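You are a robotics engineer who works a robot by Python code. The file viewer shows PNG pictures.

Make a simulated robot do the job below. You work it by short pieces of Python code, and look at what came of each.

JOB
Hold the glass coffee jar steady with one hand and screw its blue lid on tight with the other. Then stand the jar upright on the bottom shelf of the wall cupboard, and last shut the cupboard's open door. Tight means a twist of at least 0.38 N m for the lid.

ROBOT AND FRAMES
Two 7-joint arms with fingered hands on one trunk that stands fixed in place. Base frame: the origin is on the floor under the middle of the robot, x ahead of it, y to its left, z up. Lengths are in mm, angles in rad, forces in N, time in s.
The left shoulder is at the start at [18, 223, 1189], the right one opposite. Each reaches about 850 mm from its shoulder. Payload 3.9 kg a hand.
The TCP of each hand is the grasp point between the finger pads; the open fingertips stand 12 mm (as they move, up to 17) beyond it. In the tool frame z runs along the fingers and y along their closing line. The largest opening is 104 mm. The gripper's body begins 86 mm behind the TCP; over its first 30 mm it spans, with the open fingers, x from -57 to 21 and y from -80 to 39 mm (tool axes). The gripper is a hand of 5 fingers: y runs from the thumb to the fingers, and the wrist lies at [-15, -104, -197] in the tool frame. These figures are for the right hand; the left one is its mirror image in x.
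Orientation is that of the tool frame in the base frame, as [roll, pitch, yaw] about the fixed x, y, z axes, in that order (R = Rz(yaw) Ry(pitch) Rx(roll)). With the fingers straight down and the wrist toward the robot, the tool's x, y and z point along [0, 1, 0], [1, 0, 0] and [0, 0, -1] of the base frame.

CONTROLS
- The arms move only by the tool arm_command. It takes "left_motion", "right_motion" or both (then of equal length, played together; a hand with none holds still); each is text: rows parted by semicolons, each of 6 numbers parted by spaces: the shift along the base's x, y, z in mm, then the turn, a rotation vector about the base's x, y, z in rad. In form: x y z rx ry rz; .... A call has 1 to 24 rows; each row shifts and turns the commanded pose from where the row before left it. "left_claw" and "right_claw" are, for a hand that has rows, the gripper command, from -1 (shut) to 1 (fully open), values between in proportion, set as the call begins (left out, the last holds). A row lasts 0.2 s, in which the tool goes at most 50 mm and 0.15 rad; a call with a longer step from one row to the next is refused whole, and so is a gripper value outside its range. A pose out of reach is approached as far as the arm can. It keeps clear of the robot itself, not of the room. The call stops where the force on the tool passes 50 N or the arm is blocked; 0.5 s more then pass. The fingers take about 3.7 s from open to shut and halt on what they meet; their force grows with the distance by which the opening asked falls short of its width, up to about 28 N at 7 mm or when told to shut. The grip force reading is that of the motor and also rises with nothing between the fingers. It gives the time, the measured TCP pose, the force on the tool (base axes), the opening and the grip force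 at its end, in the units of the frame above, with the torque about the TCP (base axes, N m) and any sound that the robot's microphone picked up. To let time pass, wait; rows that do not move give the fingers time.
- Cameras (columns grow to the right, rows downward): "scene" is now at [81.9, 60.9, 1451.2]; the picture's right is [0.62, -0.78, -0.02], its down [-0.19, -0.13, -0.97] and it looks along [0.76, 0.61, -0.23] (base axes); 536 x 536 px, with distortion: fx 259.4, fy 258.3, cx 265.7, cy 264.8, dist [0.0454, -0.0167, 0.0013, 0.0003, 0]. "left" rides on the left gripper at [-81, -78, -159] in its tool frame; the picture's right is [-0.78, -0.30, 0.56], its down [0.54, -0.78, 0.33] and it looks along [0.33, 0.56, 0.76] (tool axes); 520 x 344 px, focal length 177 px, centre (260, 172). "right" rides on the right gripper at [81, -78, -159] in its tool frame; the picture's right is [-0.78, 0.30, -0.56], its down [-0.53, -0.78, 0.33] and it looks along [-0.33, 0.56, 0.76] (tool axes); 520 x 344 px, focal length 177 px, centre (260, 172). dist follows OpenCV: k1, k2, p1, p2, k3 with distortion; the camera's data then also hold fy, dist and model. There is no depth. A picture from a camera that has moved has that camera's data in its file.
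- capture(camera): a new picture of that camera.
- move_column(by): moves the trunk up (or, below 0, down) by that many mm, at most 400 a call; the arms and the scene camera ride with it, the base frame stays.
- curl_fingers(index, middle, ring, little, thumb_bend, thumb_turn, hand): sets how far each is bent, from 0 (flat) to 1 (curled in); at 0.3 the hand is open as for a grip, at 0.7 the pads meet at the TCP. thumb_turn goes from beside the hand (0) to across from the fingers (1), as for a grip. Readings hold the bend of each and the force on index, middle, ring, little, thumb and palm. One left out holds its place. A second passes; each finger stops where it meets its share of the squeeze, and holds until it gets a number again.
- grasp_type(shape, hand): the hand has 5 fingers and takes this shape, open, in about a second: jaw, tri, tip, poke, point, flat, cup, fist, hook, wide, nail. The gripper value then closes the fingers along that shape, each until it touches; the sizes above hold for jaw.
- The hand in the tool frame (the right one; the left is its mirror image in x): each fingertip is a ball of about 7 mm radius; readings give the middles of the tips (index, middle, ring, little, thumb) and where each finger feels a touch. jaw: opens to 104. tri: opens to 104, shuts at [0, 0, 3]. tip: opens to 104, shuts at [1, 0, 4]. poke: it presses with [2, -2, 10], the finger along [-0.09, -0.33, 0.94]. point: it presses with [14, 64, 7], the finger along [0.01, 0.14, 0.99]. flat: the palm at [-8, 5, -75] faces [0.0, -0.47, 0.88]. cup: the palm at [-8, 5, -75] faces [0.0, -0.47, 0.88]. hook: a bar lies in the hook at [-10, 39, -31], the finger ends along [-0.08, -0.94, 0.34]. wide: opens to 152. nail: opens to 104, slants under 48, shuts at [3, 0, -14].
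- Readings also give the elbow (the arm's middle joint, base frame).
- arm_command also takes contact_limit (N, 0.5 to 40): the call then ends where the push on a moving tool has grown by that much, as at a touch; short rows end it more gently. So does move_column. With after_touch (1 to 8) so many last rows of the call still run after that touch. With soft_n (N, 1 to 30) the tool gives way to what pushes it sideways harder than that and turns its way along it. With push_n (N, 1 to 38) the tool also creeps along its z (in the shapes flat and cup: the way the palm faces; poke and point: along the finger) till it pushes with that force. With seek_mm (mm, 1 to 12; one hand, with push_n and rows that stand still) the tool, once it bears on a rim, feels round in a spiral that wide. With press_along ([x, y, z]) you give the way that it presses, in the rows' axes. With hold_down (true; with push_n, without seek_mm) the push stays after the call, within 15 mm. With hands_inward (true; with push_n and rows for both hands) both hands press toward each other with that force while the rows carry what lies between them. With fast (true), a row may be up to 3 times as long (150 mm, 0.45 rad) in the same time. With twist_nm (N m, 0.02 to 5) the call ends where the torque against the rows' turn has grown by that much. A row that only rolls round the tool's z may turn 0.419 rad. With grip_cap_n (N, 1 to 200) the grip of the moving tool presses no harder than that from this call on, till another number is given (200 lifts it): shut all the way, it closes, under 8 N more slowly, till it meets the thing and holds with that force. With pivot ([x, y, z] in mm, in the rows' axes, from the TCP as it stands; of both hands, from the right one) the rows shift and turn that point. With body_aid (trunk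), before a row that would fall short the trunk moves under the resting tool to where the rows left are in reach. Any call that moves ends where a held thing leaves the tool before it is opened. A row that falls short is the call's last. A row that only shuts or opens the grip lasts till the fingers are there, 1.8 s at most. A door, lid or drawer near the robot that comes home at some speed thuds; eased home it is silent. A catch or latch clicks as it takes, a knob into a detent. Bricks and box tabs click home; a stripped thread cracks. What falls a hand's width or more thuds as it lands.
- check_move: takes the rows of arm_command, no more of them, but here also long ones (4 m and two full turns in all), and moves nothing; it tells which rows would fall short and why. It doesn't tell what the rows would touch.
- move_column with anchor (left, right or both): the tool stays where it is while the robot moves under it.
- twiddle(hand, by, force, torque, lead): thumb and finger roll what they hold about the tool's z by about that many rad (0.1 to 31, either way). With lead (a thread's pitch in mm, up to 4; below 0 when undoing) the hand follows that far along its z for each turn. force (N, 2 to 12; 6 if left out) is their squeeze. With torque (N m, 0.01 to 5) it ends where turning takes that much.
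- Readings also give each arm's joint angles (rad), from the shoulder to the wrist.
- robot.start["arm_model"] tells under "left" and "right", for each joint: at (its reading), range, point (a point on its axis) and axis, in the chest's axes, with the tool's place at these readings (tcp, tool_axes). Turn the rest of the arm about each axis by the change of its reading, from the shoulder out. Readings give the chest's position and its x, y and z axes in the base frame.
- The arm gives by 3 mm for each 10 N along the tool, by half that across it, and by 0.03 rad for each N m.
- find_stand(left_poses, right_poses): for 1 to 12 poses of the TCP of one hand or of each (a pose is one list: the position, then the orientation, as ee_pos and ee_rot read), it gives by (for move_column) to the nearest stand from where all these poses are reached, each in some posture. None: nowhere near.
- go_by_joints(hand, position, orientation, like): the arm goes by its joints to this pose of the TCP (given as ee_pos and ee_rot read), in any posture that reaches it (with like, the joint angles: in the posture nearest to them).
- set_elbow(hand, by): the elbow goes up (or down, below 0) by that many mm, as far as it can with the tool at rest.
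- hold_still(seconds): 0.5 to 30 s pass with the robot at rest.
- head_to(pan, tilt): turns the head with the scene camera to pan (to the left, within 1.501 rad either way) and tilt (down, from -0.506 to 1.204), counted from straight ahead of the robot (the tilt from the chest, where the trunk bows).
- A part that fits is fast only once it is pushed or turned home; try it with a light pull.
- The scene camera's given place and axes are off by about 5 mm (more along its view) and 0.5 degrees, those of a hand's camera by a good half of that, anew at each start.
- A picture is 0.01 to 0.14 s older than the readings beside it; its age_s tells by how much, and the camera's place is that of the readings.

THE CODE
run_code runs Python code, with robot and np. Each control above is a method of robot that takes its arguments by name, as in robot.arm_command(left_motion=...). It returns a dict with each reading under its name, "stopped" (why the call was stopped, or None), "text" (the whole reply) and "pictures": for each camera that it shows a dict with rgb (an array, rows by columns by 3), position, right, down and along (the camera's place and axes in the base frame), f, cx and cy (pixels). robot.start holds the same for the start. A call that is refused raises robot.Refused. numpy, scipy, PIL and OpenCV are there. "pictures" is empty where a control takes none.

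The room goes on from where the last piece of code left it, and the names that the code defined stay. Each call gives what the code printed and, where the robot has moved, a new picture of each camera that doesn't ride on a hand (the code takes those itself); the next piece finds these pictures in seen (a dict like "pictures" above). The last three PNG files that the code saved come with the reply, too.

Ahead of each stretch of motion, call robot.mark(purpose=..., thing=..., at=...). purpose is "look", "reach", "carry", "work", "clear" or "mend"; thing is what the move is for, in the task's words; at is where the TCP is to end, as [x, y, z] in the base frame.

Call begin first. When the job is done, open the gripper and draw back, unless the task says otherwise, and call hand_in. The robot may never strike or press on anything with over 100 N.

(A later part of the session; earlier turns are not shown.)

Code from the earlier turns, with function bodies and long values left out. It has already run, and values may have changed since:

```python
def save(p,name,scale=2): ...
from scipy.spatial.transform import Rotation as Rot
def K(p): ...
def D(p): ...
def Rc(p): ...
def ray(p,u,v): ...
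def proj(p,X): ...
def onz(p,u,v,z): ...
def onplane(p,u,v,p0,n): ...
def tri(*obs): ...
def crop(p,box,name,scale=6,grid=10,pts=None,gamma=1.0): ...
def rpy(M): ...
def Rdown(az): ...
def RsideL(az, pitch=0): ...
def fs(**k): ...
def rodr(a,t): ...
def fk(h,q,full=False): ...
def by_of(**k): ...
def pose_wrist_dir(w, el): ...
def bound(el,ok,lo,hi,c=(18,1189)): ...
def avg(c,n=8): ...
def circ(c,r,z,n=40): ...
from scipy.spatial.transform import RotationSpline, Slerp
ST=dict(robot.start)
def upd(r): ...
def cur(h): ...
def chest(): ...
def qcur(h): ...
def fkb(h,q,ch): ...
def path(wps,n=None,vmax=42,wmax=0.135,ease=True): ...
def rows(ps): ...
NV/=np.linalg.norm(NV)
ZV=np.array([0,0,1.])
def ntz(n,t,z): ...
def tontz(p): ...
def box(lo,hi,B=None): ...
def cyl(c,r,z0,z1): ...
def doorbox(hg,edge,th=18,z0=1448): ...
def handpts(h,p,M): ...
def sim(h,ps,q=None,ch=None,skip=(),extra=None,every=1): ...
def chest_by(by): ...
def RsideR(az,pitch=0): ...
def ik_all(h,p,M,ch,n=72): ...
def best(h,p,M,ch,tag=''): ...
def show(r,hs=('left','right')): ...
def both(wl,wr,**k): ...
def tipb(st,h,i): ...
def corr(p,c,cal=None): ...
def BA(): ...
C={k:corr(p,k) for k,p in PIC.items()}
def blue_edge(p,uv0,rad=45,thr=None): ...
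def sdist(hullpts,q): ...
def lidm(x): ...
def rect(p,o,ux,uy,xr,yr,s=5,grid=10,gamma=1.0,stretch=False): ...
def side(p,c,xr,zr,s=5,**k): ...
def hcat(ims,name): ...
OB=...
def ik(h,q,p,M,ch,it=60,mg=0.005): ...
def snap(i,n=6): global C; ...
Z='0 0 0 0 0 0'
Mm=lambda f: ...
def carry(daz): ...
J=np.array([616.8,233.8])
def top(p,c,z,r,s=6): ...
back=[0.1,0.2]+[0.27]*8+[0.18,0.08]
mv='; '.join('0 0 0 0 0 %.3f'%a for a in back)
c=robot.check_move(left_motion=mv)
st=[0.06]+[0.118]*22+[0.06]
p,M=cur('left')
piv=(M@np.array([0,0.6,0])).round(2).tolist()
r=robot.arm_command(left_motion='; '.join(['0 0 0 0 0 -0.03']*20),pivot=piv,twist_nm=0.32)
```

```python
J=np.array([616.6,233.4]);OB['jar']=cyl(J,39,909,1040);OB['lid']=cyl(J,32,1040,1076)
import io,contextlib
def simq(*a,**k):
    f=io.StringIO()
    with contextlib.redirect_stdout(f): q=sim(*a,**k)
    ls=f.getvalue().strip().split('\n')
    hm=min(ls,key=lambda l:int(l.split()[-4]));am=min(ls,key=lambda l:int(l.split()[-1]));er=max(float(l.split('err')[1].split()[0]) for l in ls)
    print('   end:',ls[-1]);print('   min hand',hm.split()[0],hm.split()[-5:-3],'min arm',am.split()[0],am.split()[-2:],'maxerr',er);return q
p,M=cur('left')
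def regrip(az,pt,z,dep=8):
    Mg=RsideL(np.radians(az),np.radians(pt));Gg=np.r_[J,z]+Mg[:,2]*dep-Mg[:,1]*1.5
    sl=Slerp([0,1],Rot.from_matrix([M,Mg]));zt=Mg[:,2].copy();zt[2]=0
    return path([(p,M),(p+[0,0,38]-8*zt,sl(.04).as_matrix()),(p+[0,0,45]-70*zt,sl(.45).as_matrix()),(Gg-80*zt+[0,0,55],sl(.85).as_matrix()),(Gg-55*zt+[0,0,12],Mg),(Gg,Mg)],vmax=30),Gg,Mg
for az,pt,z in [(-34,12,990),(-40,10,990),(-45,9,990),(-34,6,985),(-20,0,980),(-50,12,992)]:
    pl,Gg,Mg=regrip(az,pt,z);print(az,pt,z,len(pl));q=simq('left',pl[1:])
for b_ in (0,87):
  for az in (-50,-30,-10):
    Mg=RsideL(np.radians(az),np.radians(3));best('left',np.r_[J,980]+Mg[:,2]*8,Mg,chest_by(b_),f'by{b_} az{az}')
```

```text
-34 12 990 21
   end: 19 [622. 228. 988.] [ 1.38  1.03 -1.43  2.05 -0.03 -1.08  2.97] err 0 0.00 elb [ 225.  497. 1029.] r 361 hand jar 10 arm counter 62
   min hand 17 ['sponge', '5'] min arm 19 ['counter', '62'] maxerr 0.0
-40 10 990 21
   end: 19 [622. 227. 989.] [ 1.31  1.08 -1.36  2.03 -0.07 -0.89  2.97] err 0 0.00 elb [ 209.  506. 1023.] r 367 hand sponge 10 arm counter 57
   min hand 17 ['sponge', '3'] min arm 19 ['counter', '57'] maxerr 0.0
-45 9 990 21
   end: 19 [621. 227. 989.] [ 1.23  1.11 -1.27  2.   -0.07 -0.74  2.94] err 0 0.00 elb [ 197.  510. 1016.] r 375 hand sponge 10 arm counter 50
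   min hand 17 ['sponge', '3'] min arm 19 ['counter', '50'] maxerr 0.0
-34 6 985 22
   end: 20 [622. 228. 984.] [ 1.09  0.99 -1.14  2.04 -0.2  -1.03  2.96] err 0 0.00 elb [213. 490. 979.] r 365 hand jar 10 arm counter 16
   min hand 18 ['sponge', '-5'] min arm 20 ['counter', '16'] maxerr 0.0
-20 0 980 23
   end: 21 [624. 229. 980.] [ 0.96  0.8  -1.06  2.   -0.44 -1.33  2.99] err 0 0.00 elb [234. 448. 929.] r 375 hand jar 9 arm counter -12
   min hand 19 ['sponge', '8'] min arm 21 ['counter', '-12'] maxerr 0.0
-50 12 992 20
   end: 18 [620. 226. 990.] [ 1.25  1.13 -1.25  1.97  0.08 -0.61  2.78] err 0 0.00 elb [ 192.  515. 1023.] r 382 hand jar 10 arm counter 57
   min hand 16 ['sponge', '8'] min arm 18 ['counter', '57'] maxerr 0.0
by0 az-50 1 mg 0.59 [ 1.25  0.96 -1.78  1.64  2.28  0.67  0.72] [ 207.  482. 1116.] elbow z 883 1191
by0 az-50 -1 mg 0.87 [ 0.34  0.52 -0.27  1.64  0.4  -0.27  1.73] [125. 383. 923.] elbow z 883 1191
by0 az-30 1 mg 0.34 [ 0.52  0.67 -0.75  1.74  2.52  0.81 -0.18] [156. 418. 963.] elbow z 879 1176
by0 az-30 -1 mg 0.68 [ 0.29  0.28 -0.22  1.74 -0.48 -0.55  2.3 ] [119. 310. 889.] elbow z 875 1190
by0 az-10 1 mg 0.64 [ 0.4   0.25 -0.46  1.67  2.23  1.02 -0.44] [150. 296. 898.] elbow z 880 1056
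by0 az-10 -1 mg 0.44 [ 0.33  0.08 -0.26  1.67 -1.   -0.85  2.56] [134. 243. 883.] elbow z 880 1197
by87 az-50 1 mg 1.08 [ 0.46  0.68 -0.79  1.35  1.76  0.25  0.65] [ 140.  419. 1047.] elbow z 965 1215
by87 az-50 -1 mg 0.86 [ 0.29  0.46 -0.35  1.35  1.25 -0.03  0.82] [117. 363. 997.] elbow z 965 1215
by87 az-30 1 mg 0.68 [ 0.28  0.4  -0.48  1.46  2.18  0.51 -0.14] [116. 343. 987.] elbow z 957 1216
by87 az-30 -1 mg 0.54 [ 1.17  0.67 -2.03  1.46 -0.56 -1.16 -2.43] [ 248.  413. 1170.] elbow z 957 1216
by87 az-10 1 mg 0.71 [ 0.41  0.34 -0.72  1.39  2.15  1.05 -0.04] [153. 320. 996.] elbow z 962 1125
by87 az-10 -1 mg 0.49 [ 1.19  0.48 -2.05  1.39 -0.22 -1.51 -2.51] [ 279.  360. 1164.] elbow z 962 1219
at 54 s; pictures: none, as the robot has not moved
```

```python
p,M=cur('left');pr_,Mr_=cur('right')
Mg=RsideL(np.radians(-31),np.radians(9.5));Gg=np.r_[J,988]+Mg[:,2]*7-Mg[:,1]*1.0
sl=Slerp([0,1],Rot.from_matrix([M,Mg]));zt=Mg[:,2].copy();zt[2]=0
PRE=Gg-62*zt+[0,0,42]
pl=path([(p,M),(p+[0,0,38]-8*zt,sl(.04).as_matrix()),(p+[0,0,42]-62*zt,sl(.45).as_matrix()),(PRE,Mg)],n=17,vmax=30)
prr=path([(pr_,Mr_),(pr_-75*Mr_[:,2],Mr_),(np.array([510,-30,1000.]),RsideR(np.radians(70),np.radians(4)))],n=10)
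prr=[prr[0]]*7+prr
q=sim('left',pl,every=2);qr=sim('right',prr,every=3)
def hh(a,b):
    X,r1=handpts('left',*a);Y,r2=handpts('right',*b);return (np.linalg.norm(X[:,None]-Y[None],axis=2)-r1[:,None]-r2[None]).min()
print([round(hh(a,b)) for a,b in zip(pl,prr)])
pl2=path([(PRE,Mg),(Gg-28*zt+[0,0,12],Mg),(Gg,Mg)],vmax=22);q=sim('left',pl2,q)
c=robot.check_move(left_motion=rows(pl),right_motion=rows(prr));print(c['text'])
```

```text
0 [ 616.  234. 1064.] [ 1.95  0.73 -1.43  1.17  1.85 -1.32 -0.34] err 0 0.00 elb [ 296.  431. 1152.] r 547 hand lid 18 arm door 146
2 [ 610.  238. 1102.] [ 2.01  0.75 -1.4   1.17  1.88 -1.35 -0.28] err 0 0.00 elb [ 288.  435. 1164.] r 548 hand lid 22 arm door 113
4 [ 592.  248. 1104.] [ 1.96  0.94 -1.38  1.4   1.87 -1.16  0.  ] err 0 0.00 elb [ 249.  479. 1143.] r 509 hand lid 25 arm door 139
6 [ 573.  260. 1106.] [ 1.92  1.12 -1.37  1.62  1.82 -0.96  0.3 ] err 0 0.00 elb [ 203.  513. 1124.] r 464 hand lid 29 arm counter 157
8 [ 564.  265. 1106.] [ 1.89  1.26 -1.4   1.8   1.66 -0.75  0.68] err 0 0.00 elb [ 165.  532. 1111.] r 422 hand lid 33 arm counter 145
10 [ 564.  265. 1100.] [ 1.85  1.34 -1.44  1.96  1.28 -0.6   1.26] err 0 0.00 elb [ 142.  540. 1101.] r 384 hand lid 31 arm counter 137
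12 [ 565.  265. 1084.] [ 1.71  1.37 -1.4   2.11  0.71 -0.62  1.99] err 0 0.00 elb [ 134.  543. 1088.] r 346 hand lid 26 arm counter 126
14 [ 566.  264. 1061.] [ 1.53  1.33 -1.36  2.22  0.27 -0.83  2.57] err 0 0.00 elb [ 145.  540. 1072.] r 318 hand lid 27 arm counter 109
16 [ 569.  261. 1035.] [ 1.41  1.23 -1.36  2.26  0.04 -1.1   2.91] err 0 0.00 elb [ 171.  529. 1052.] r 305 hand jar 28 arm counter 87
17 [ 570.  260. 1029.] [ 1.39  1.2  -1.36  2.26  0.01 -1.17  2.97] err 0 0.00 elb [ 179.  525. 1046.] r 305 hand jar 29 arm counter 81
0 [617. 244. 974.] [ 1.   -0.13 -0.85  1.26 -2.86  0.43 -1.34] err 0 0.00 elb [ 304. -163.  887.] r 534 hand jar 9 arm counter 111
3 [617. 244. 974.] [ 1.   -0.13 -0.85  1.26 -2.86  0.43 -1.34] err 0 0.00 elb [ 304. -163.  887.] r 534 hand jar 9 arm counter 111
6 [617. 244. 974.] [ 1.   -0.13 -0.85  1.26 -2.86  0.43 -1.34] err 0 0.00 elb [ 304. -163.  887.] r 534 hand jar 9 arm counter 111
9 [612. 202. 978.] [ 0.98 -0.   -0.85  1.4  -2.79  0.47 -1.34] err 0 0.00 elb [ 303. -204.  879.] r 508 hand counter 15 arm counter 143
12 [586.  98. 987.] [ 0.85  0.24 -0.76  1.76 -2.79  0.6  -1.29] err 0 0.00 elb [ 271. -284.  853.] r 433 hand counter 39 arm counter 235
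15 [536.   4. 996.] [ 0.65  0.45 -0.61  2.11 -2.83  0.73 -1.21] err 0 0.00 elb [ 214. -351.  834.] r 347 hand counter 125 arm counter 337
17 [ 510.  -30. 1000.] [ 0.56  0.53 -0.54  2.24 -2.84  0.77 -1.17] err 0 0.00 elb [ 185. -377.  832.] r 311 hand counter 167 arm counter 379
[50, 64, 91, 99, 102, 102, 102, 103, 103, 104, 109, 117, 128, 143, 161, 184, 205, 216]
0 [ 570.  260. 1029.] [ 1.39  1.2  -1.36  2.26  0.01 -1.17  2.97] err 0 0.00 elb [ 179.  525. 1046.] r 305 hand jar 29 arm counter 81
1 [ 573.  258. 1024.] [ 1.38  1.19 -1.37  2.25 -0.01 -1.16  2.98] err 0 0.00 elb [ 183.  523. 1044.] r 309 hand jar 26 arm counter 78
2 [ 581.  253. 1014.] [ 1.36  1.15 -1.38  2.22 -0.04 -1.16  3.  ] err 0 0.00 elb [ 191.  518. 1038.] r 318 hand jar 21 arm counter 72
3 [ 593.  246. 1003.] [ 1.32  1.11 -1.37  2.17 -0.07 -1.16  3.  ] err 0 0.00 elb [ 202.  511. 1028.] r 330 hand sponge 13 arm counter 62
4 [606. 239. 994.] [ 1.31  1.06 -1.36  2.12 -0.09 -1.16  3.  ] err 0 0.00 elb [ 214.  502. 1020.] r 344 hand sponge 7 arm counter 54
5 [616. 232. 989.] [ 1.3   1.02 -1.36  2.08 -0.1  -1.15  3.  ] err 0 0.00 elb [ 223.  495. 1015.] r 355 hand jar 10 arm counter 49
6 [622. 229. 987.] [ 1.3   1.   -1.36  2.05 -0.11 -1.15  3.  ] err 0 0.00 elb [ 228.  491. 1013.] r 361 hand jar 11 arm counter 46
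every row is in reach
left fingertips at the last pose, as now bent (base frame): [[593.0, 289.0, 1038.0], [591.0, 290.0, 1021.0], [509.0, 292.0, 1015.0], [502.0, 295.0, 1004.0], [554.0, 229.0, 1028.0]]
right fingertips at the last pose, as now bent (base frame): [[548.0, -39.0, 1006.0], [549.0, -40.0, 989.0], [551.0, -46.0, 973.0], [547.0, -61.0, 959.0], [477.0, -16.0, 1000.0]]
at 54 s; pictures: scene
```

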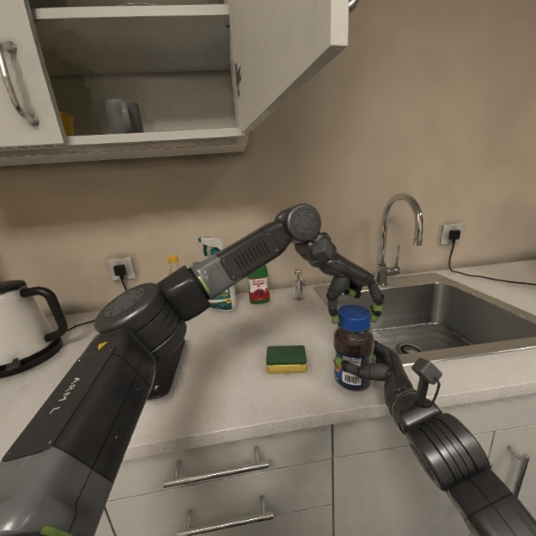

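```python
robot.mark(purpose='clear',thing='blue lid',at=[610,238,1102])
r=robot.arm_command(left_motion=Z,left_claw=0.55);show(r)
p,M=cur('left');pr_,Mr_=cur('right')
Mg=RsideL(np.radians(-36),np.radians(11));Gg=np.r_[J,989]+Mg[:,2]*7-Mg[:,1]*1.0
sl=Slerp([0,1],Rot.from_matrix([M,Mg]));zt=Mg[:,2].copy();zt[2]=0
PRE=Gg-66*zt+[0,0,42]
pl=path([(p,M),(p+[0,0,38]-6*zt,sl(.04).as_matrix()),(p+[0,0,42]-64*zt,sl(.45).as_matrix()),(PRE,Mg)],n=18,vmax=30)
prr=path([(pr_,Mr_),(pr_-75*Mr_[:,2]+[0,0,3],Mr_),(np.array([510,-30,1010.]),RsideR(np.radians(78),np.radians(4)))],n=10)
prr=[prr[0]]*8+prr
q=simq('left',pl)
c=robot.check_move(left_motion=rows(pl),right_motion=rows(prr));print(c['text'])
if c['text'].startswith('every') and ST['left_width']>74:
    robot.mark(purpose='reach',thing='glass coffee jar',at=Gg.round().tolist())
    r=robot.arm_command(left_motion=rows(pl),right_motion=rows(prr),left_claw=1,right_claw=1);show(r);print(PRE)
    if r['stopped'] is None:
        r=robot.grasp_type(shape='jaw',hand='left');show(r,['left'])
    snap(16)
    hcat([side(C[k],J,(-55,55),(895,1100),4) for k in ['L16','R16','S16']],'b.png')
    save(C['R16'],'a.png')
```

```text
t 55.3 stopped None
left ee_pos=[616.0, 234.1, 1064.0] ee_rot=[-3.141, 0.002, 0.729] contact_force=[-0.6, -0.6, 0.9] moment=[0.0, -0.03, 0.02] width=81.5 gripper_force=0.1 finger forces=[0.0, 0.1, 0.1, 0.0, 0.1, 0.1] joint angles=[1.953, 0.73, -1.426, 1.166, 1.861, -1.332, -0.367] elbow=[293.8, 431.1, 1154.9]
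right ee_pos=[617.8, 244.1, 974.2] ee_rot=[3.052, -1.488, 1.55] contact_force=[-0.5, 0.5, -0.4] moment=[-0.01, -0.02, 0.0] width=56.2 gripper_force=27.8 finger forces=[16.3, 8.7, 4.2, 1.0, 28.1, 0.0] joint angles=[1.04, -0.096, -0.916, 1.244, -2.85, 0.396, -1.26] elbow=[309.7, -174.8, 897.8]
  > left joints allow a turn about the tool's z of: [0.698, -2.618]
  > stops so far: 1
   end: 18 [ 569.  267. 1030.] [ 1.4   1.27 -1.36  2.24  0.07 -0.99  2.93] err 0 0.00 elb [ 159.  534. 1055.] r 311 hand jar 31 arm counter 91
   min hand 1 ['lid', '16'] min arm 18 ['counter', '91'] maxerr 0.0
every row is in reach
left fingertips at the last pose, as now bent (base frame): [[602.0, 302.0, 1038.0], [599.0, 304.0, 1020.0], [517.0, 296.0, 1016.0], [509.0, 300.0, 1006.0], [543.0, 225.0, 1029.0]]
right fingertips at the last pose, as now bent (base frame): [[548.0, -34.0, 1016.0], [549.0, -36.0, 999.0], [551.0, -41.0, 982.0], [549.0, -56.0, 968.0], [474.0, -20.0, 1010.0]]
t 60.1 stopped None
left ee_pos=[568.9, 266.2, 1029.3] ee_rot=[-3.132, 1.379, 2.524] contact_force=[0.6, 1.1, 0.3] moment=[-0.01, 0.03, 0.01] width=98.1 gripper_force=0.0 finger forces=[0.0, 0.0, 0.0, 0.1, 0.1, 0.0] joint angles=[1.384, 1.274, -1.349, 2.232, 0.065, -0.983, 2.929] elbow=[153.6, 530.4, 1058.8]
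right ee_pos=[509.4, -29.2, 1009.5] ee_rot=[3.131, -1.507, 1.369] contact_force=[-0.5, -0.9, -0.1] moment=[-0.02, -0.01, -0.01] width=98.9 gripper_force=0.1 finger forces=[0.0, 0.0, 0.0, 0.0, 0.1, 0.0] joint angles=[0.735, 0.712, -0.689, 2.168, -2.674, 0.578, -1.098] elbow=[207.7, -427.7, 887.0]
  > left joints allow a turn about the tool's z of: [1.047, -1.571]
  > right joints allow a turn about the tool's z of: [6.283, -2.618]
  > stops so far: 1
[ 569.15718341  266.63315592 1029.66433703]
t 61.0 stopped None
left ee_pos=[569.0, 266.2, 1029.3] ee_rot=[-3.132, 1.379, 2.524] contact_force=[-0.5, 0.5, -0.6] moment=[0.05, -0.01, 0.01] width=98.2 gripper_force=0.2 finger forces=[0.0, 0.1, 0.0, 0.0, 0.0, 0.1] joint angles=[1.384, 1.274, -1.349, 2.231, 0.065, -0.983, 2.929] elbow=[152.7, 530.5, 1055.7]
  > stops so far: 1
side ux [-0.253 -0.968  0.   ] cam [ 414.  286. 1133.]
side ux [ 0.877 -0.481  0.   ] cam [ 398. -165. 1102.]
side ux [ 0.344 -0.939  0.   ] cam [ 144.   60. 1341.]
at 61 s; pictures: scene, b.png, a.png
```

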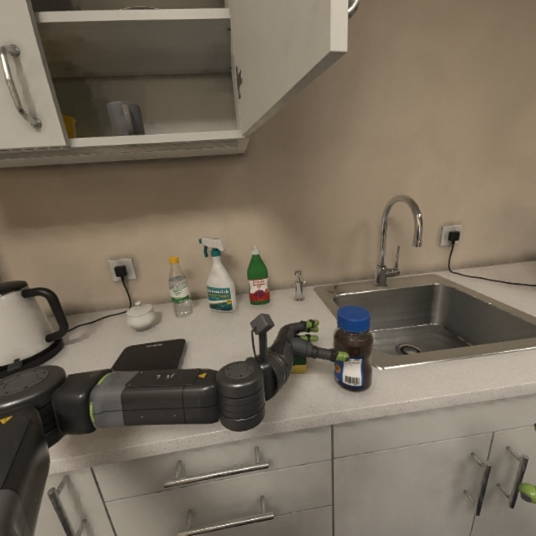

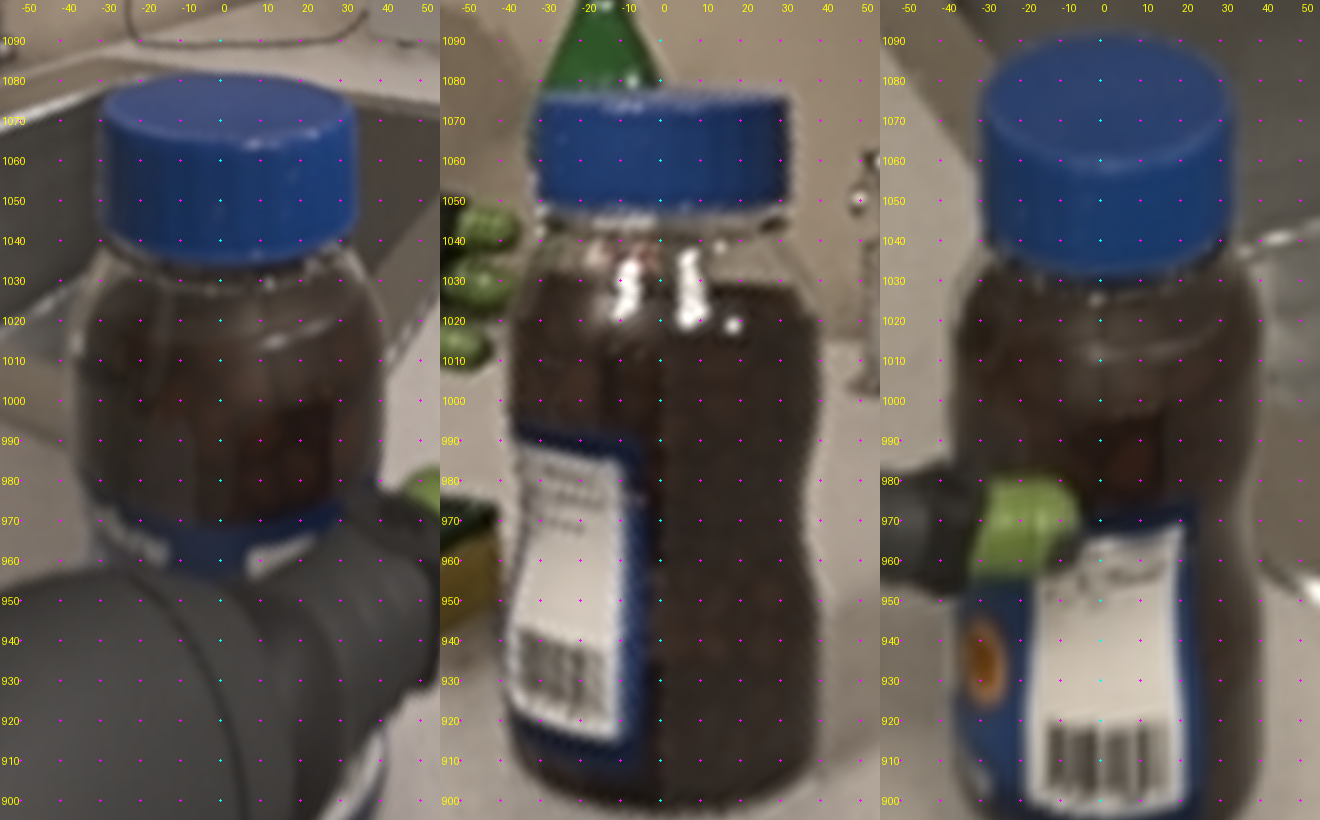

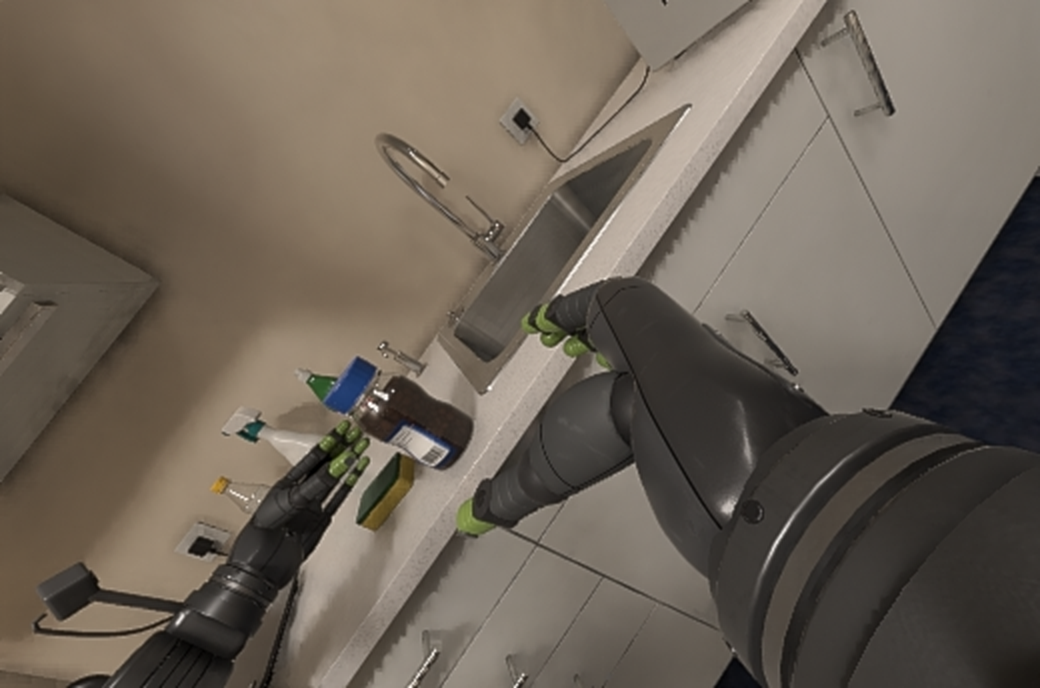

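```python
J=np.array([616,231.2]);OB['jar']=cyl(J,39,909,1040);OB['lid']=cyl(J,32,1040,1076)
Gg=np.r_[J,989]+Mg[:,2]*7-Mg[:,1]*1.0
pl2=path([cur('left'),(Gg-28*zt+[0,0,13],Mg),(Gg,Mg)],vmax=22);q=simq('left',pl2)
del OB['cup']
OB['shelf']=box([839,-690,1435],[1150,115,1468]);OB['shelf2']=box([850,-690,1684],[1150,115,1704]);OB['rside']=box([839,96,1449],[1150,115,2150]);OB['ldoor']=box([785,-690,1449],[840,-287,2150]);OB['mug']=cyl(ntz(969,-196,0),42,1468,1565);OB['mugh']=cyl(ntz(915,-180,0),18,1468,1560)
jt=Mg.T@(np.r_[J,909]-Gg);ja=Mg.T@ZV
ex=np.array([np.r_[jt+ja*h_,39] for h_ in (39,80,127)])
def jp(b,az): 
    M_=RsideL(np.radians(az),np.radians(11));return np.array(b,float)-M_@jt,M_
def chest_top(x=5,z=1270,th=-0.04):
    C_=Rot.from_euler('y',th).as_matrix();return np.array([x,1,z])-C_@np.array([39.7,0,0.7]),C_
pa=path([(Gg,Mg),jp(np.r_[J+[-3,10],960],-35),jp([580,400,1090],-15),jp(ntz(740,-50,1200),8)])
q1=sim('left',pa,q,skip=['jar','lid'],extra=ex,every=2)
pb=path([jp(ntz(740,-50,1384),8),jp(ntz(755,-52,1470),10),jp(ntz(800,-54,1486),11),jp(ntz(908,-55,1480),12),jp(ntz(910,-55,1468),12)])
q2=sim('left',pb,q1,chest_top(),skip=['jar','lid'],extra=ex)
```

```text
end: 6 [621. 226. 988.] [ 1.33  1.05 -1.39  2.04 -0.06 -1.    2.97] err 0 0.00 elb [ 215.  497. 1026.] r 365 hand jar 11 arm counter 59
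   min hand 5 ['jar', '10'] min arm 6 ['counter', '59'] maxerr 0.0
0 [621. 226. 988.] [ 1.33  1.05 -1.39  2.04 -0.06 -1.    2.97] err 0 0.00 elb [ 215.  497. 1026.] r 365 hand counter -1 arm counter 59
2 [ 618.  235. 1034.] [ 1.43  1.08 -1.35  2.07  0.09 -1.04  2.88] err 0 0.00 elb [ 213.  502. 1046.] r 356 hand counter 45 arm counter 79
4 [ 610.  282. 1094.] [ 1.55  1.14 -1.3   2.1   0.26 -1.17  2.79] err 0 0.00 elb [ 199.  513. 1070.] r 348 hand sponge 81 arm counter 104
6 [ 598.  347. 1136.] [ 1.63  1.24 -1.25  2.08  0.38 -1.21  2.71] err 0 0.00 elb [ 170.  526. 1086.] r 354 hand sponge 116 arm counter 120
8 [ 582.  411. 1179.] [ 1.72  1.31 -1.21  2.03  0.47 -1.27  2.61] err 0 0.00 elb [ 148.  535. 1096.] r 366 hand sponge 158 arm counter 133
10 [ 554.  471. 1220.] [ 1.8   1.36 -1.16  1.99  0.53 -1.37  2.51] err 0 0.00 elb [ 130.  539. 1104.] r 378 hand door 149 arm counter 142
12 [ 516.  528. 1258.] [ 1.88  1.41 -1.11  1.93  0.55 -1.46  2.41] err 0 0.00 elb [ 113.  543. 1109.] r 391 hand shelf 127 arm counter 149
14 [ 491.  562. 1279.] [ 1.93  1.43 -1.08  1.9   0.55 -1.52  2.34] err 0 0.00 elb [ 105.  545. 1111.] r 400 hand shelf 108 arm counter 152
0 [ 491.  562. 1463.] [ 1.82  1.34 -1.19  1.78  0.51 -1.47  2.36] err 0 0.00 elb [  93.  538. 1304.] r 428 hand shelf 46 arm door 184
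1 [ 491.  562. 1479.] [ 1.85  1.31 -1.17  1.74  0.51 -1.49  2.33] err 0 0.00 elb [ 101.  535. 1310.] r 436 hand shelf 48 arm door 183
2 [ 493.  565. 1511.] [ 1.91  1.24 -1.15  1.65  0.51 -1.52  2.25] err 0 0.00 elb [ 118.  527. 1324.] r 457 hand shelf 52 arm door 181
3 [ 500.  575. 1549.] [ 1.98  1.14 -1.14  1.5   0.48 -1.52  2.16] err 0 0.00 elb [ 140.  514. 1344.] r 489 hand shelf 54 arm door 177
4 [ 525.  602. 1564.] [ 2.    1.06 -1.15  1.3   0.45 -1.42  2.1 ] err 0 0.00 elb [ 158.  501. 1357.] r 527 hand shelf 34 arm door 170
5 [ 552.  631. 1564.] [ 2.    1.   -1.16  1.1   0.44 -1.29  2.05] err 0 0.00 elb [ 174.  489. 1365.] r 559 hand shelf 18 arm door 163
6 [ 580.  660. 1563.] [ 2.01  0.9  -1.17  0.84  0.43 -1.13  2.  ] err 0 0.00 elb [ 194.  470. 1378.] r 591 hand shelf 16 arm door 155
7 [ 603.  683. 1560.] [ 2.04  0.79 -1.17  0.56  0.42 -0.98  1.93] err 0 0.00 elb [ 214.  443. 1396.] r 617 hand shelf 13 arm shelf 148
8 [ 607.  687. 1547.] [ 2.01  0.81 -1.17  0.58  0.42 -0.96  1.95] err 0 0.00 elb [ 214.  448. 1388.] r 615 hand shelf 0 arm shelf 135
at 61 s; pictures: none, as the robot has not moved
```

```python
r=robot.arm_command(left_motion=rows(pl2));show(r,['left']);print(Gg)
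if r['stopped'] is None and max(ST['left_finger forces'])<2:
    r=robot.arm_command(left_motion=Z,left_claw=-1,grip_cap_n=24);show(r,['left']);print(r['left_fingertips'],r.get('left_touch'))
snap(17)
hcat([side(C[k],J,(-55,55),(895,1100),4) for k in ['L17','R17','S17']],'b.png')
```

```text
t 62.7 stopped None
left ee_pos=[620.6, 226.5, 988.6] ee_rot=[-3.132, 1.379, 2.524] contact_force=[0.3, 0.0, -0.3] moment=[0.01, 0.02, 0.03] width=98.2 gripper_force=0.1 finger forces=[0.0, 0.0, 0.0, 0.1, 0.0, 0.0] joint angles=[1.136, 1.016, -1.136, 2.046, -0.042, -1.009, 2.831] elbow=[208.1, 493.5, 992.4]
  > left joints allow a turn about the tool's z of: [1.047, -1.92]
  > stops so far: 1
[620.97128626 226.35208113 987.66433703]
t 65.7 stopped None
left ee_pos=[620.1, 228.0, 987.0] ee_rot=[-3.141, 1.379, 2.515] contact_force=[0.7, -0.3, 0.0] moment=[0.06, -0.11, -0.01] width=69.3 gripper_force=24.1 finger forces=[12.8, 7.7, 3.8, 0.6, 24.6, 0.1] joint angles=[1.134, 1.019, -1.136, 2.049, -0.045, -1.007, 2.833] elbow=[209.4, 492.5, 992.4]
  > left joints allow a turn about the tool's z of: [1.047, -1.92]
  > stops so far: 1
[[-6.2, 47.9, 6.0], [10.7, 38.6, 4.4], [27.1, 41.6, -0.2], [42.7, 42.9, -12.4], [-1.2, -40.1, 3.4]] [[-8.2, 37.6, -22.4], [9.1, 35.1, 2.4], [28.1, 37.7, 0.8], [42.3, 35.6, -16.5], [-0.9, -36.2, -3.8]]
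side ux [-0.104 -0.995  0.   ] cam [ 465.  247. 1093.]
side ux [ 0.877 -0.481  0.   ] cam [ 398. -165. 1101.]
side ux [ 0.342 -0.94   0.   ] cam [ 146.   60. 1339.]
at 66 s; pictures: scene, b.png
```

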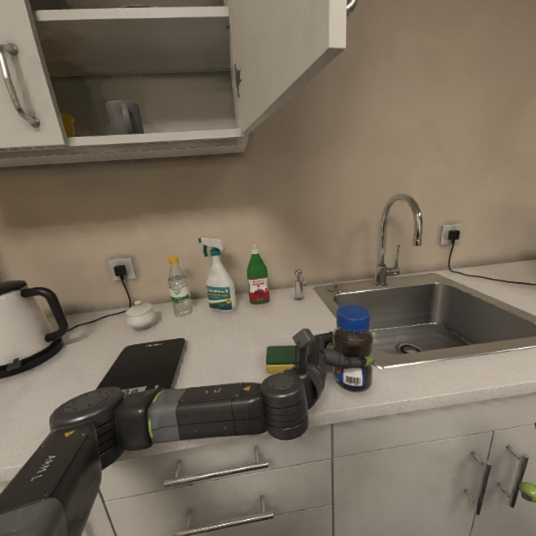

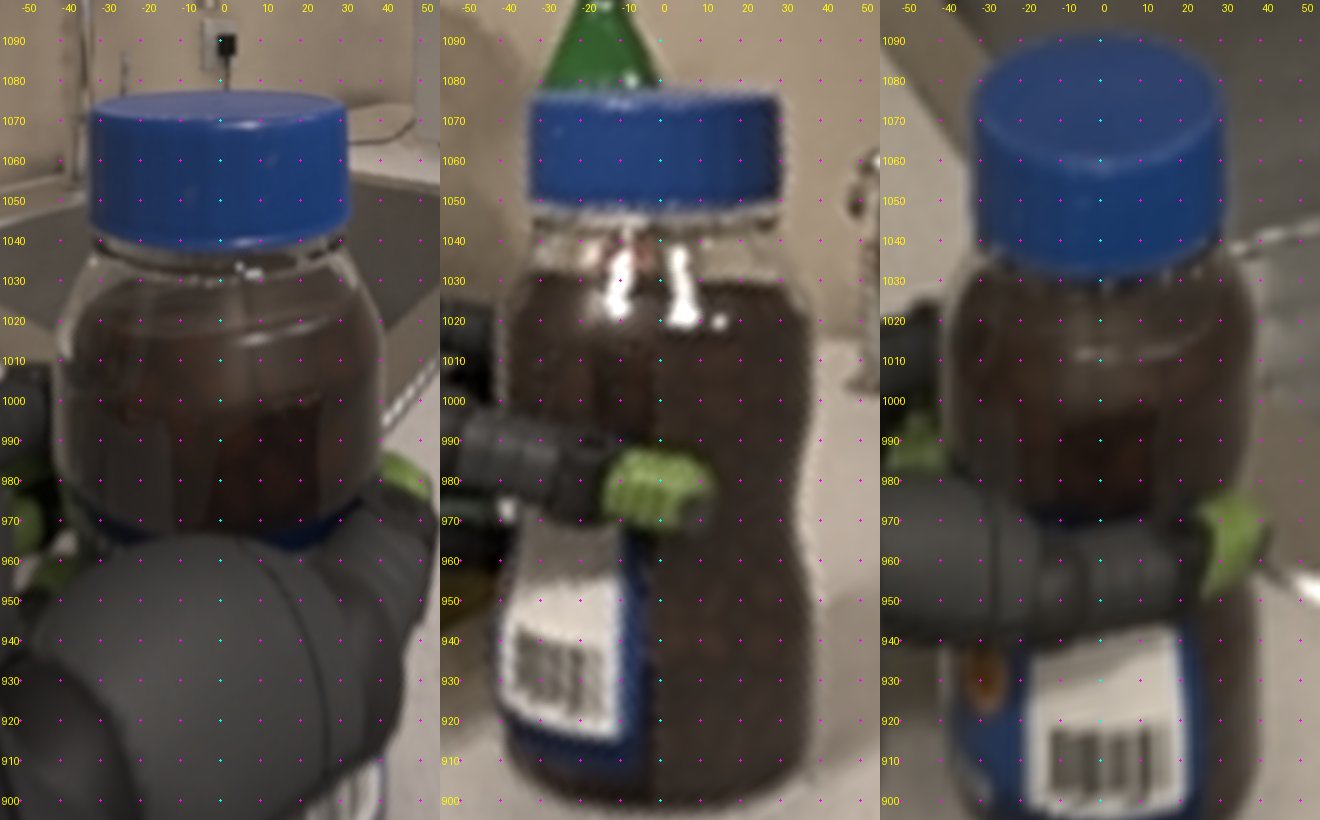

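```python
J=np.array([615,232.]);pG,MGc=cur('left')
jt=MGc.T@(np.r_[J,909]-pG);ja=MGc.T@ZV;az0=np.arctan2(MGc[1,2],MGc[0,2]);print(jt,ja,np.degrees(az0))
ex=np.array([np.r_[jt+ja*h_,39] for h_ in (39,80,127)])
def jp(b,az): 
    M_=Rot.from_euler('z',np.radians(az)-az0).as_matrix()@MGc;return np.array(b,float)-M_@jt,M_
del OB['jar'],OB['lid']
pa=path([(pG,MGc),jp(np.r_[J+[-3,10],960],-35),jp([580,400,1100],-15),jp(ntz(735,-50,1215),8)])
q1=simq('left',pa[1:],extra=ex)
c=robot.check_move(left_motion=rows(pa));print(c['text'])
if c['text'].startswith('every'):
    robot.mark(purpose='carry',thing='glass coffee jar',at=jp(ntz(910,-55,1468),12)[0].round().tolist())
    r=robot.arm_command(left_motion=rows(pa));show(r,['left']);print(pa[-1][0],r.get('left_touch'))
    snap(18)
    p,M=cur('left');b=p+M@jt;print(tontz(b),M@ja)
    hcat([side(C[k],b[:2],(-55,55),(1200,1400),4) for k in ['L18','R18','S18']],'b.png')
    save(C['L18'],'a.png')
```

```text
[77.80435169  0.25458536  8.51046676] [-0.9816634  -0.00011297 -0.19062256] -35.93570535207035
   end: 13 [ 487.  559. 1293.] [ 1.76  1.38 -0.82  1.88  0.53 -1.58  2.26] err 0 0.00 elb [ 123.  542. 1104.] r 403 hand shelf 101 arm counter 143
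   min hand 0 ['counter', '15'] min arm 0 ['counter', '35'] maxerr 0.0
every row is in reach
left fingertips at the last pose, as now bent (base frame): [[488.0, 606.0, 1299.0], [484.0, 596.0, 1282.0], [477.0, 598.0, 1268.0], [462.0, 597.0, 1254.0], [497.0, 518.0, 1294.0]]
t 69.6 stopped None
left ee_pos=[489.2, 557.3, 1293.3] ee_rot=[-3.12, 1.376, -2.982] contact_force=[0.6, -0.8, -6.4] moment=[0.02, -0.05, 0.02] width=67.1 gripper_force=24.5 finger forces=[7.7, 9.4, 5.4, 1.2, 22.9, 0.0] joint angles=[1.682, 1.346, -0.723, 1.878, 0.51, -1.6, 2.232] elbow=[131.3, 538.6, 1099.6]
  > left joints allow a turn about the tool's z of: [6.283, -1.222]
  > stops so far: 1
[ 486.87854715  559.14853747 1293.        ] [[-7.6, 39.2, -18.6], [11.2, 35.2, 1.8], [28.3, 38.1, 0.6], [43.5, 37.0, -16.0], [-0.8, -34.8, -2.7]]
[ 734.9  -46.9 1215.3] [0.00236648 0.00443521 0.99998736]
side ux [ 0.615 -0.789  0.   ] cam [ 364.  464. 1399.]
side ux [ 0.993 -0.116  0.   ] cam [ 398. -164. 1102.]
side ux [ 0.826 -0.563  0.   ] cam [ 145.   62. 1339.]
at 70 s; pictures: scene, b.png, a.png
```

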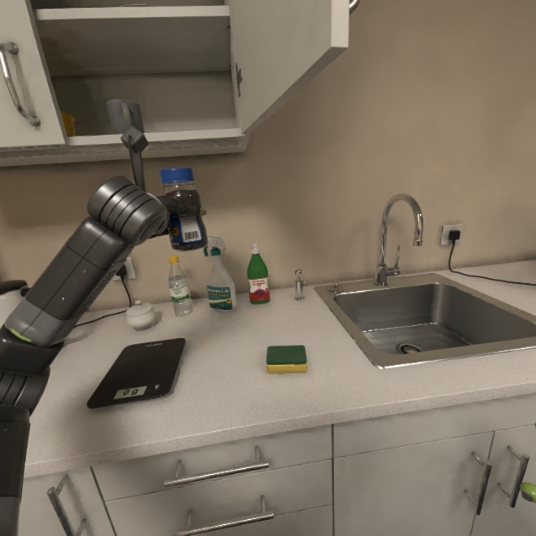

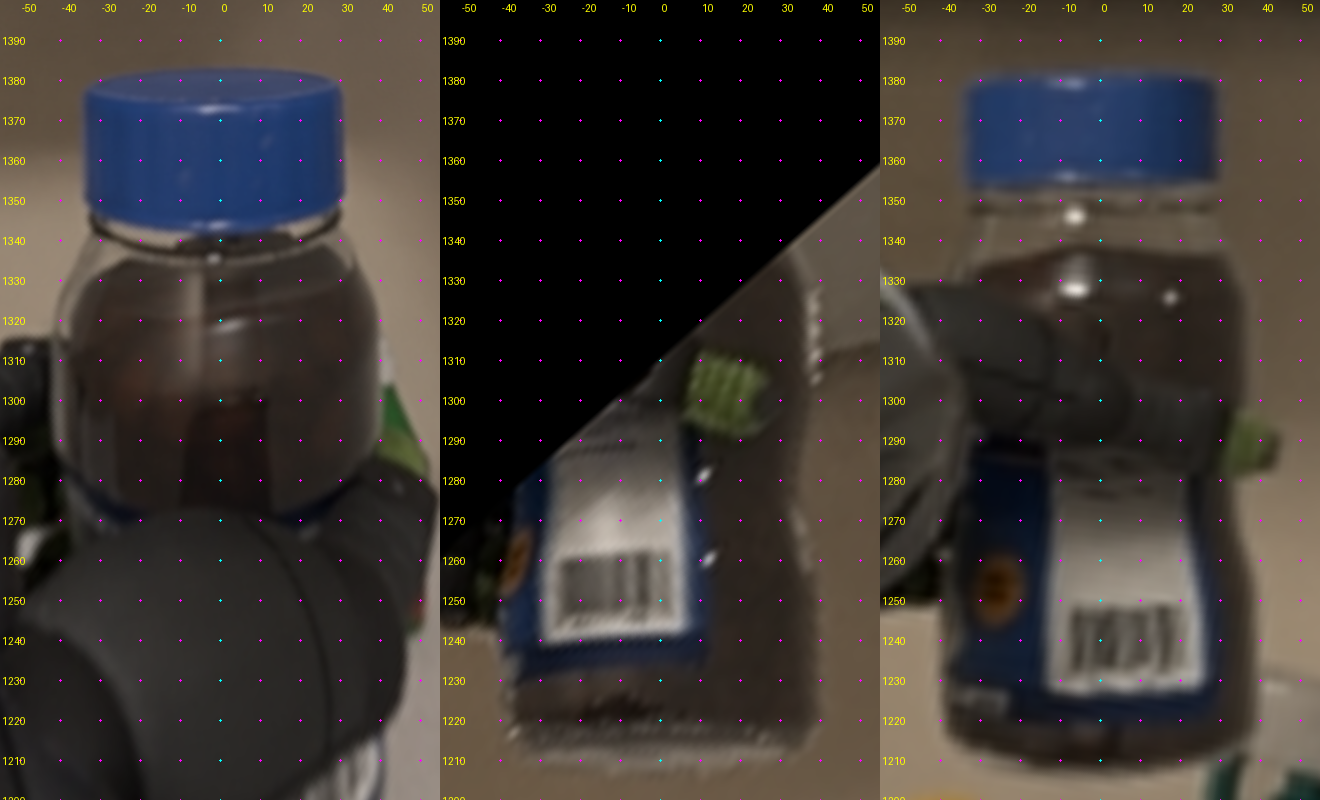

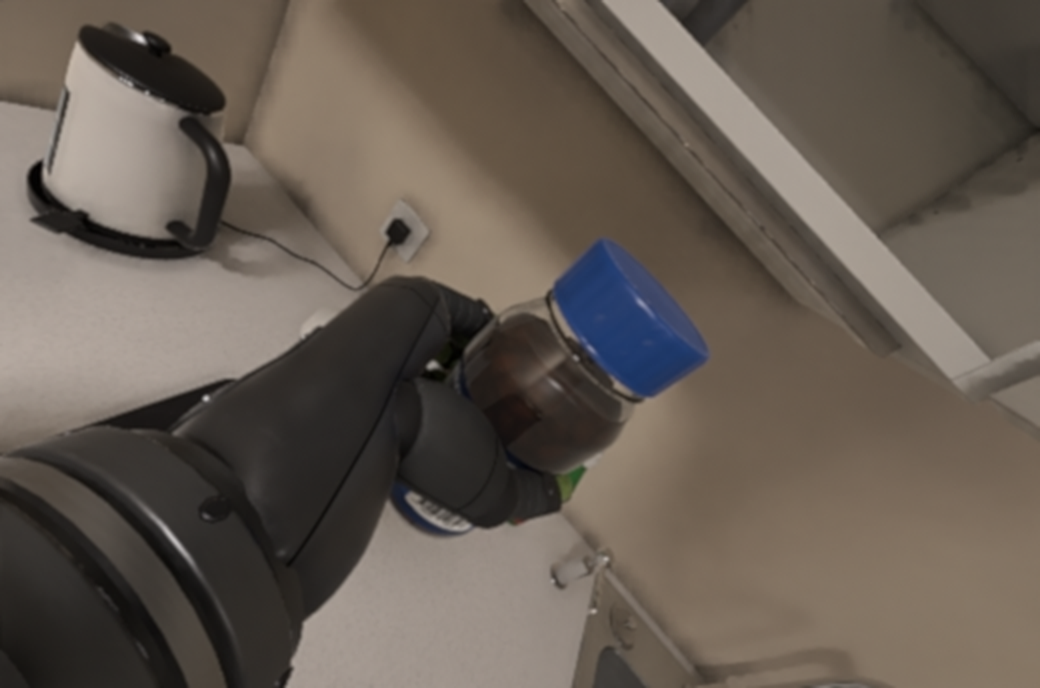

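```python
for uv in [(330,1),(440,121),(494,180)]: print('top',tontz(onplane(C['L18'],*uv,ntz(839.5,0,0),NV)))
for uv in [(301,1),(476,190)]: print('bot',tontz(onplane(C['L18'],*uv,ntz(839.5,0,0),NV)))
print(ST['trunk travel left (down, up)'])
r=robot.move_column(by=ST['trunk travel left (down, up)'][1]-1);show(r);print(ST['chest position'],ST['chest axes'],ST['trunk travel left (down, up)'])
snap(19)
p,M=cur('left');b=p+M@jt;print(tontz(b),M@ja,fkb('left',qcur('left'),chest())[2][1])
save(C['L19'],'a.png');crop(C['S19'],(60,90,420,340),'b.png',3,20,gamma=.8)
```

```text
top [ 839.5 -159.9 1467.1]
top [ 839.5   15.7 1467.2]
top [ 839.5   99.4 1467.2]
bot [ 839.5 -186.2 1448.7]
bot [ 839.5  101.6 1450.6]
[-207.0, 185.0]
t 72.4 stopped None
left ee_pos=[488.6, 558.4, 1476.3] ee_rot=[3.13, 1.369, -3.011] contact_force=[-0.5, 0.1, -5.4] moment=[0.04, -0.03, -0.04] width=70.1 gripper_force=23.9 finger forces=[12.8, 7.5, 3.2, 0.2, 23.5, 0.0] joint angles=[1.206, 0.918, -0.105, 1.799, 0.115, -1.684, 1.84] elbow=[205.2, 479.3, 1220.8]
right ee_pos=[508.4, -31.3, 1194.5] ee_rot=[-3.125, -1.507, 1.345] contact_force=[-0.5, 0.0, 0.4] moment=[0.04, -0.03, 0.03] width=98.9 gripper_force=0.0 finger forces=[0.1, 0.0, 0.0, 0.0, 0.1, 0.0] joint angles=[0.59, 0.606, -0.597, 2.042, -2.499, 0.574, -1.354] elbow=[176.3, -398.7, 1055.9]
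  > stops so far: 1
[-28.8, 3.8, 1276.1] [[1.0, 0.0, -0.0018], [0.0, 1.0, -0.0016], [0.0018, 0.0016, 1.0]] [-391.0, 1.0]
[ 735.2  -48.9 1398.4] [ 0.0102309  -0.00099896  0.99994716] [  10.87433573  226.40114508 1276.39333156]
at 72 s; pictures: scene, a.png, b.png
```

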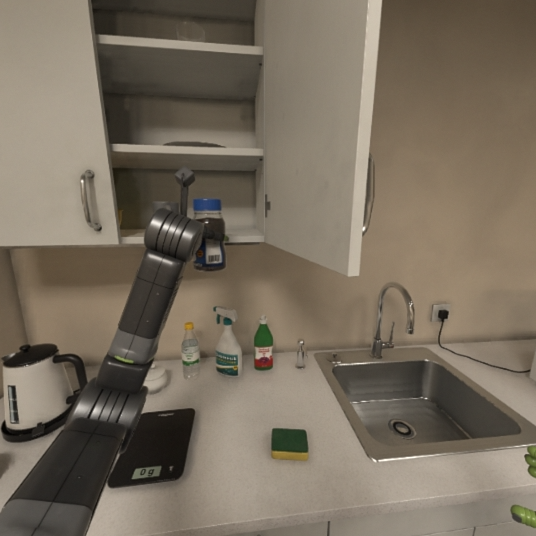

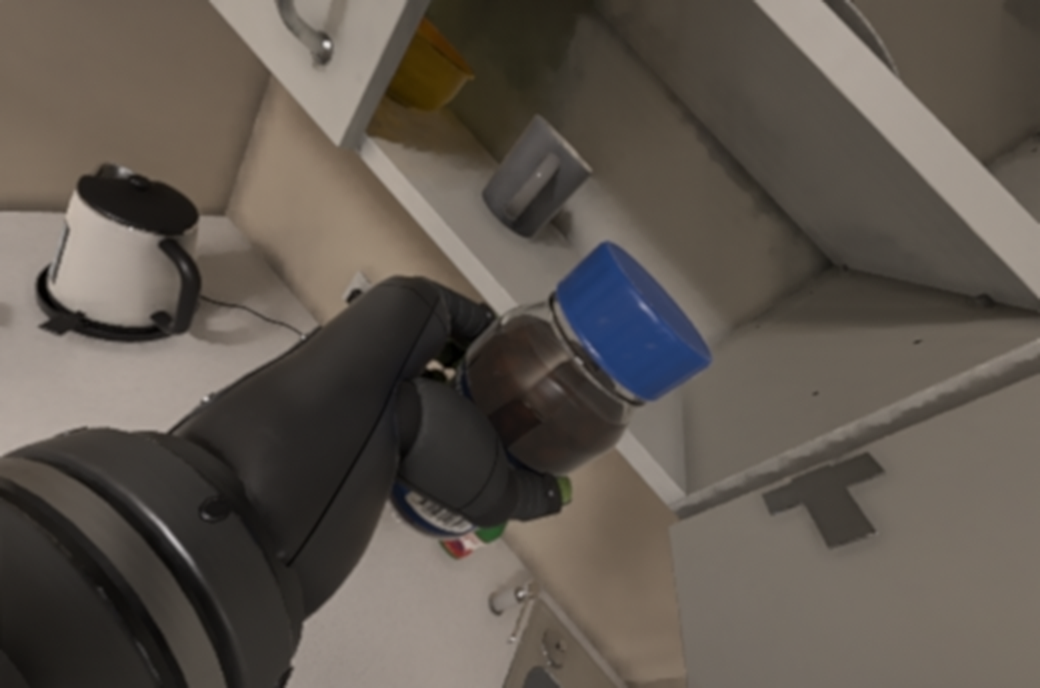

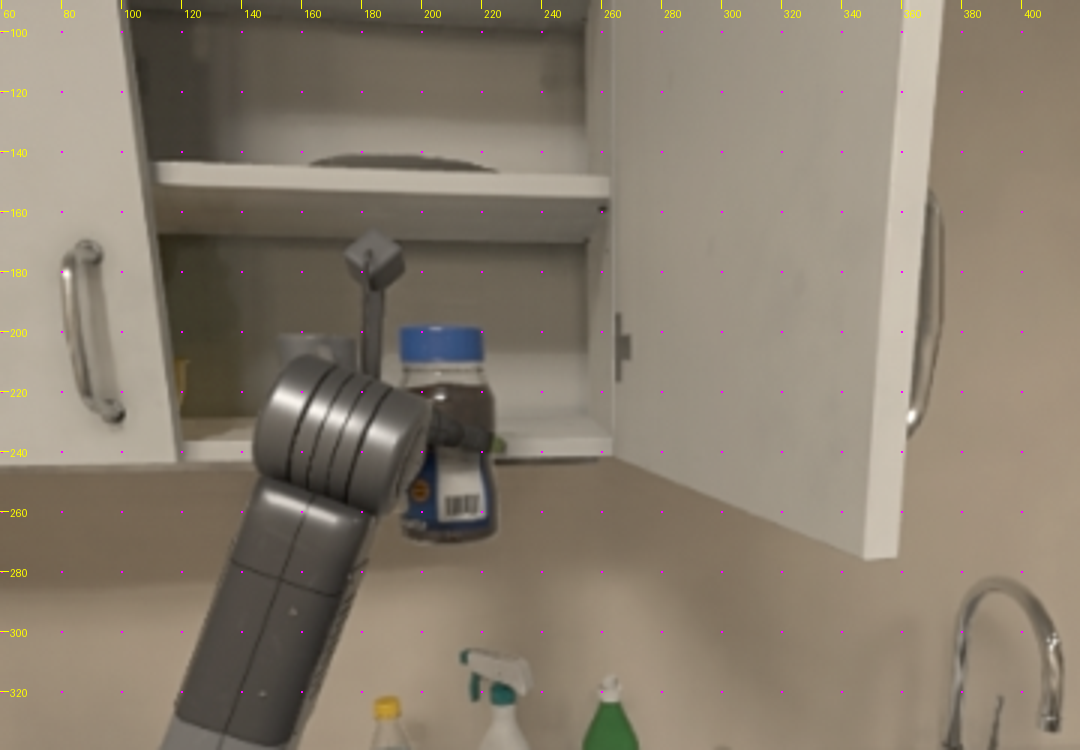

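```python
for uv in [(184,69),(258,152),(343,248)]: print('top',tontz(onplane(C['L19'],*uv,ntz(839.5,0,0),NV)))
for n_ in (840,850,860,870):
    print('shelf2',n_,tontz(onplane(C['L19'],379,1,ntz(n_,0,0),NV)),tontz(onplane(C['S19'],200,152.7,ntz(n_,0,0),NV)),tontz(onplane(C['S2'],150,17.7,ntz(n_,0,0),NV)))
print('mug base',[tontz(onz(C['L19'],*uv,1468)) for uv in [(241,97),(250,112),(264,119)]])
pb=path([cur('left'),jp(ntz(748,-50,1468),9),jp(ntz(795,-50,1487),10),jp(ntz(918,-50,1478),12)],vmax=32)
q2=sim('left',pb,extra=ex)
c=robot.check_move(left_motion=rows(pb));print(c['text'])
```

```text
top [ 839.5 -280.9 1466.4]
top [ 839.5 -100.3 1466.8]
top [ 839.5   98.4 1466.6]
shelf2 840 [ 840.  -121.8 1679.7] [ 840.   -68.6 1683.8] [ 840.   -65.5 1677.9]
shelf2 850 [ 850.  -124.  1683.4] [ 850.   -69.7 1685.8] [ 850.   -67.3 1682.8]
shelf2 860 [ 860.  -126.2 1687.2] [ 860.   -70.8 1687.7] [ 860.   -69.1 1687.7]
shelf2 870 [ 870.  -128.3 1691. ] [ 870.   -71.9 1689.6] [ 870.   -70.9 1692.5]
mug base [array([ 963.6, -230.5, 1468. ]), array([ 940.3, -185.3, 1468. ]), array([ 982.6, -163.6, 1468. ])]
0 [ 489.  558. 1476.] [ 1.2   0.92 -0.11  1.8   0.11 -1.68  1.84] err 0 0.00 elb [ 206.  485. 1222.] r 424 hand shelf 52 arm door 183
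1 [ 489.  559. 1488.] [ 1.25  0.91 -0.13  1.77  0.11 -1.69  1.82] err 0 0.00 elb [ 211.  483. 1231.] r 430 hand shelf 53 arm door 183
2 [ 490.  560. 1512.] [ 1.36  0.88 -0.18  1.71  0.09 -1.69  1.79] err 0 0.00 elb [ 221.  478. 1250.] r 445 hand shelf 57 arm door 182
3 [ 494.  566. 1540.] [ 1.48  0.85 -0.23  1.61  0.07 -1.68  1.75] err 0 0.00 elb [ 231.  470. 1275.] r 467 hand shelf 61 arm door 181
4 [ 509.  582. 1559.] [ 1.57  0.82 -0.27  1.47  0.04 -1.61  1.73] err 0 0.00 elb [ 238.  463. 1294.] r 495 hand shelf 50 arm door 176
5 [ 529.  602. 1565.] [ 1.62  0.8  -0.29  1.33  0.02 -1.51  1.71] err 0 0.00 elb [ 242.  457. 1306.] r 521 hand shelf 34 arm door 169
6 [ 550.  623. 1565.] [ 1.66  0.78 -0.31  1.19 -0.   -1.41  1.71] err 0 0.00 elb [ 246.  452. 1316.] r 545 hand shelf 21 arm door 163
7 [ 570.  644. 1564.] [ 1.71  0.75 -0.33  1.03 -0.03 -1.3   1.71] err 0 0.00 elb [ 250.  445. 1329.] r 568 hand shelf 18 arm door 156
8 [ 591.  665. 1562.] [ 1.78  0.72 -0.36  0.84 -0.06 -1.17  1.71] err 0 0.00 elb [ 253.  437. 1346.] r 591 hand shelf 16 arm door 150
9 [ 607.  682. 1558.] [ 1.85  0.68 -0.38  0.65 -0.09 -1.05  1.71] err 0 0.00 elb [ 254.  428. 1366.] r 610 hand shelf 12 arm shelf 145
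10 [ 615.  690. 1556.] [ 1.9   0.66 -0.4   0.53 -0.11 -0.97  1.72] err 0 0.00 elb [ 254.  422. 1380.] r 618 hand shelf 10 arm shelf 134
every row is in reach
left fingertips at the last pose, as now bent (base frame): [[610.0, 739.0, 1562.0], [609.0, 728.0, 1546.0], [601.0, 730.0, 1531.0], [585.0, 727.0, 1517.0], [626.0, 651.0, 1556.0]]
at 72 s; pictures: scene
```

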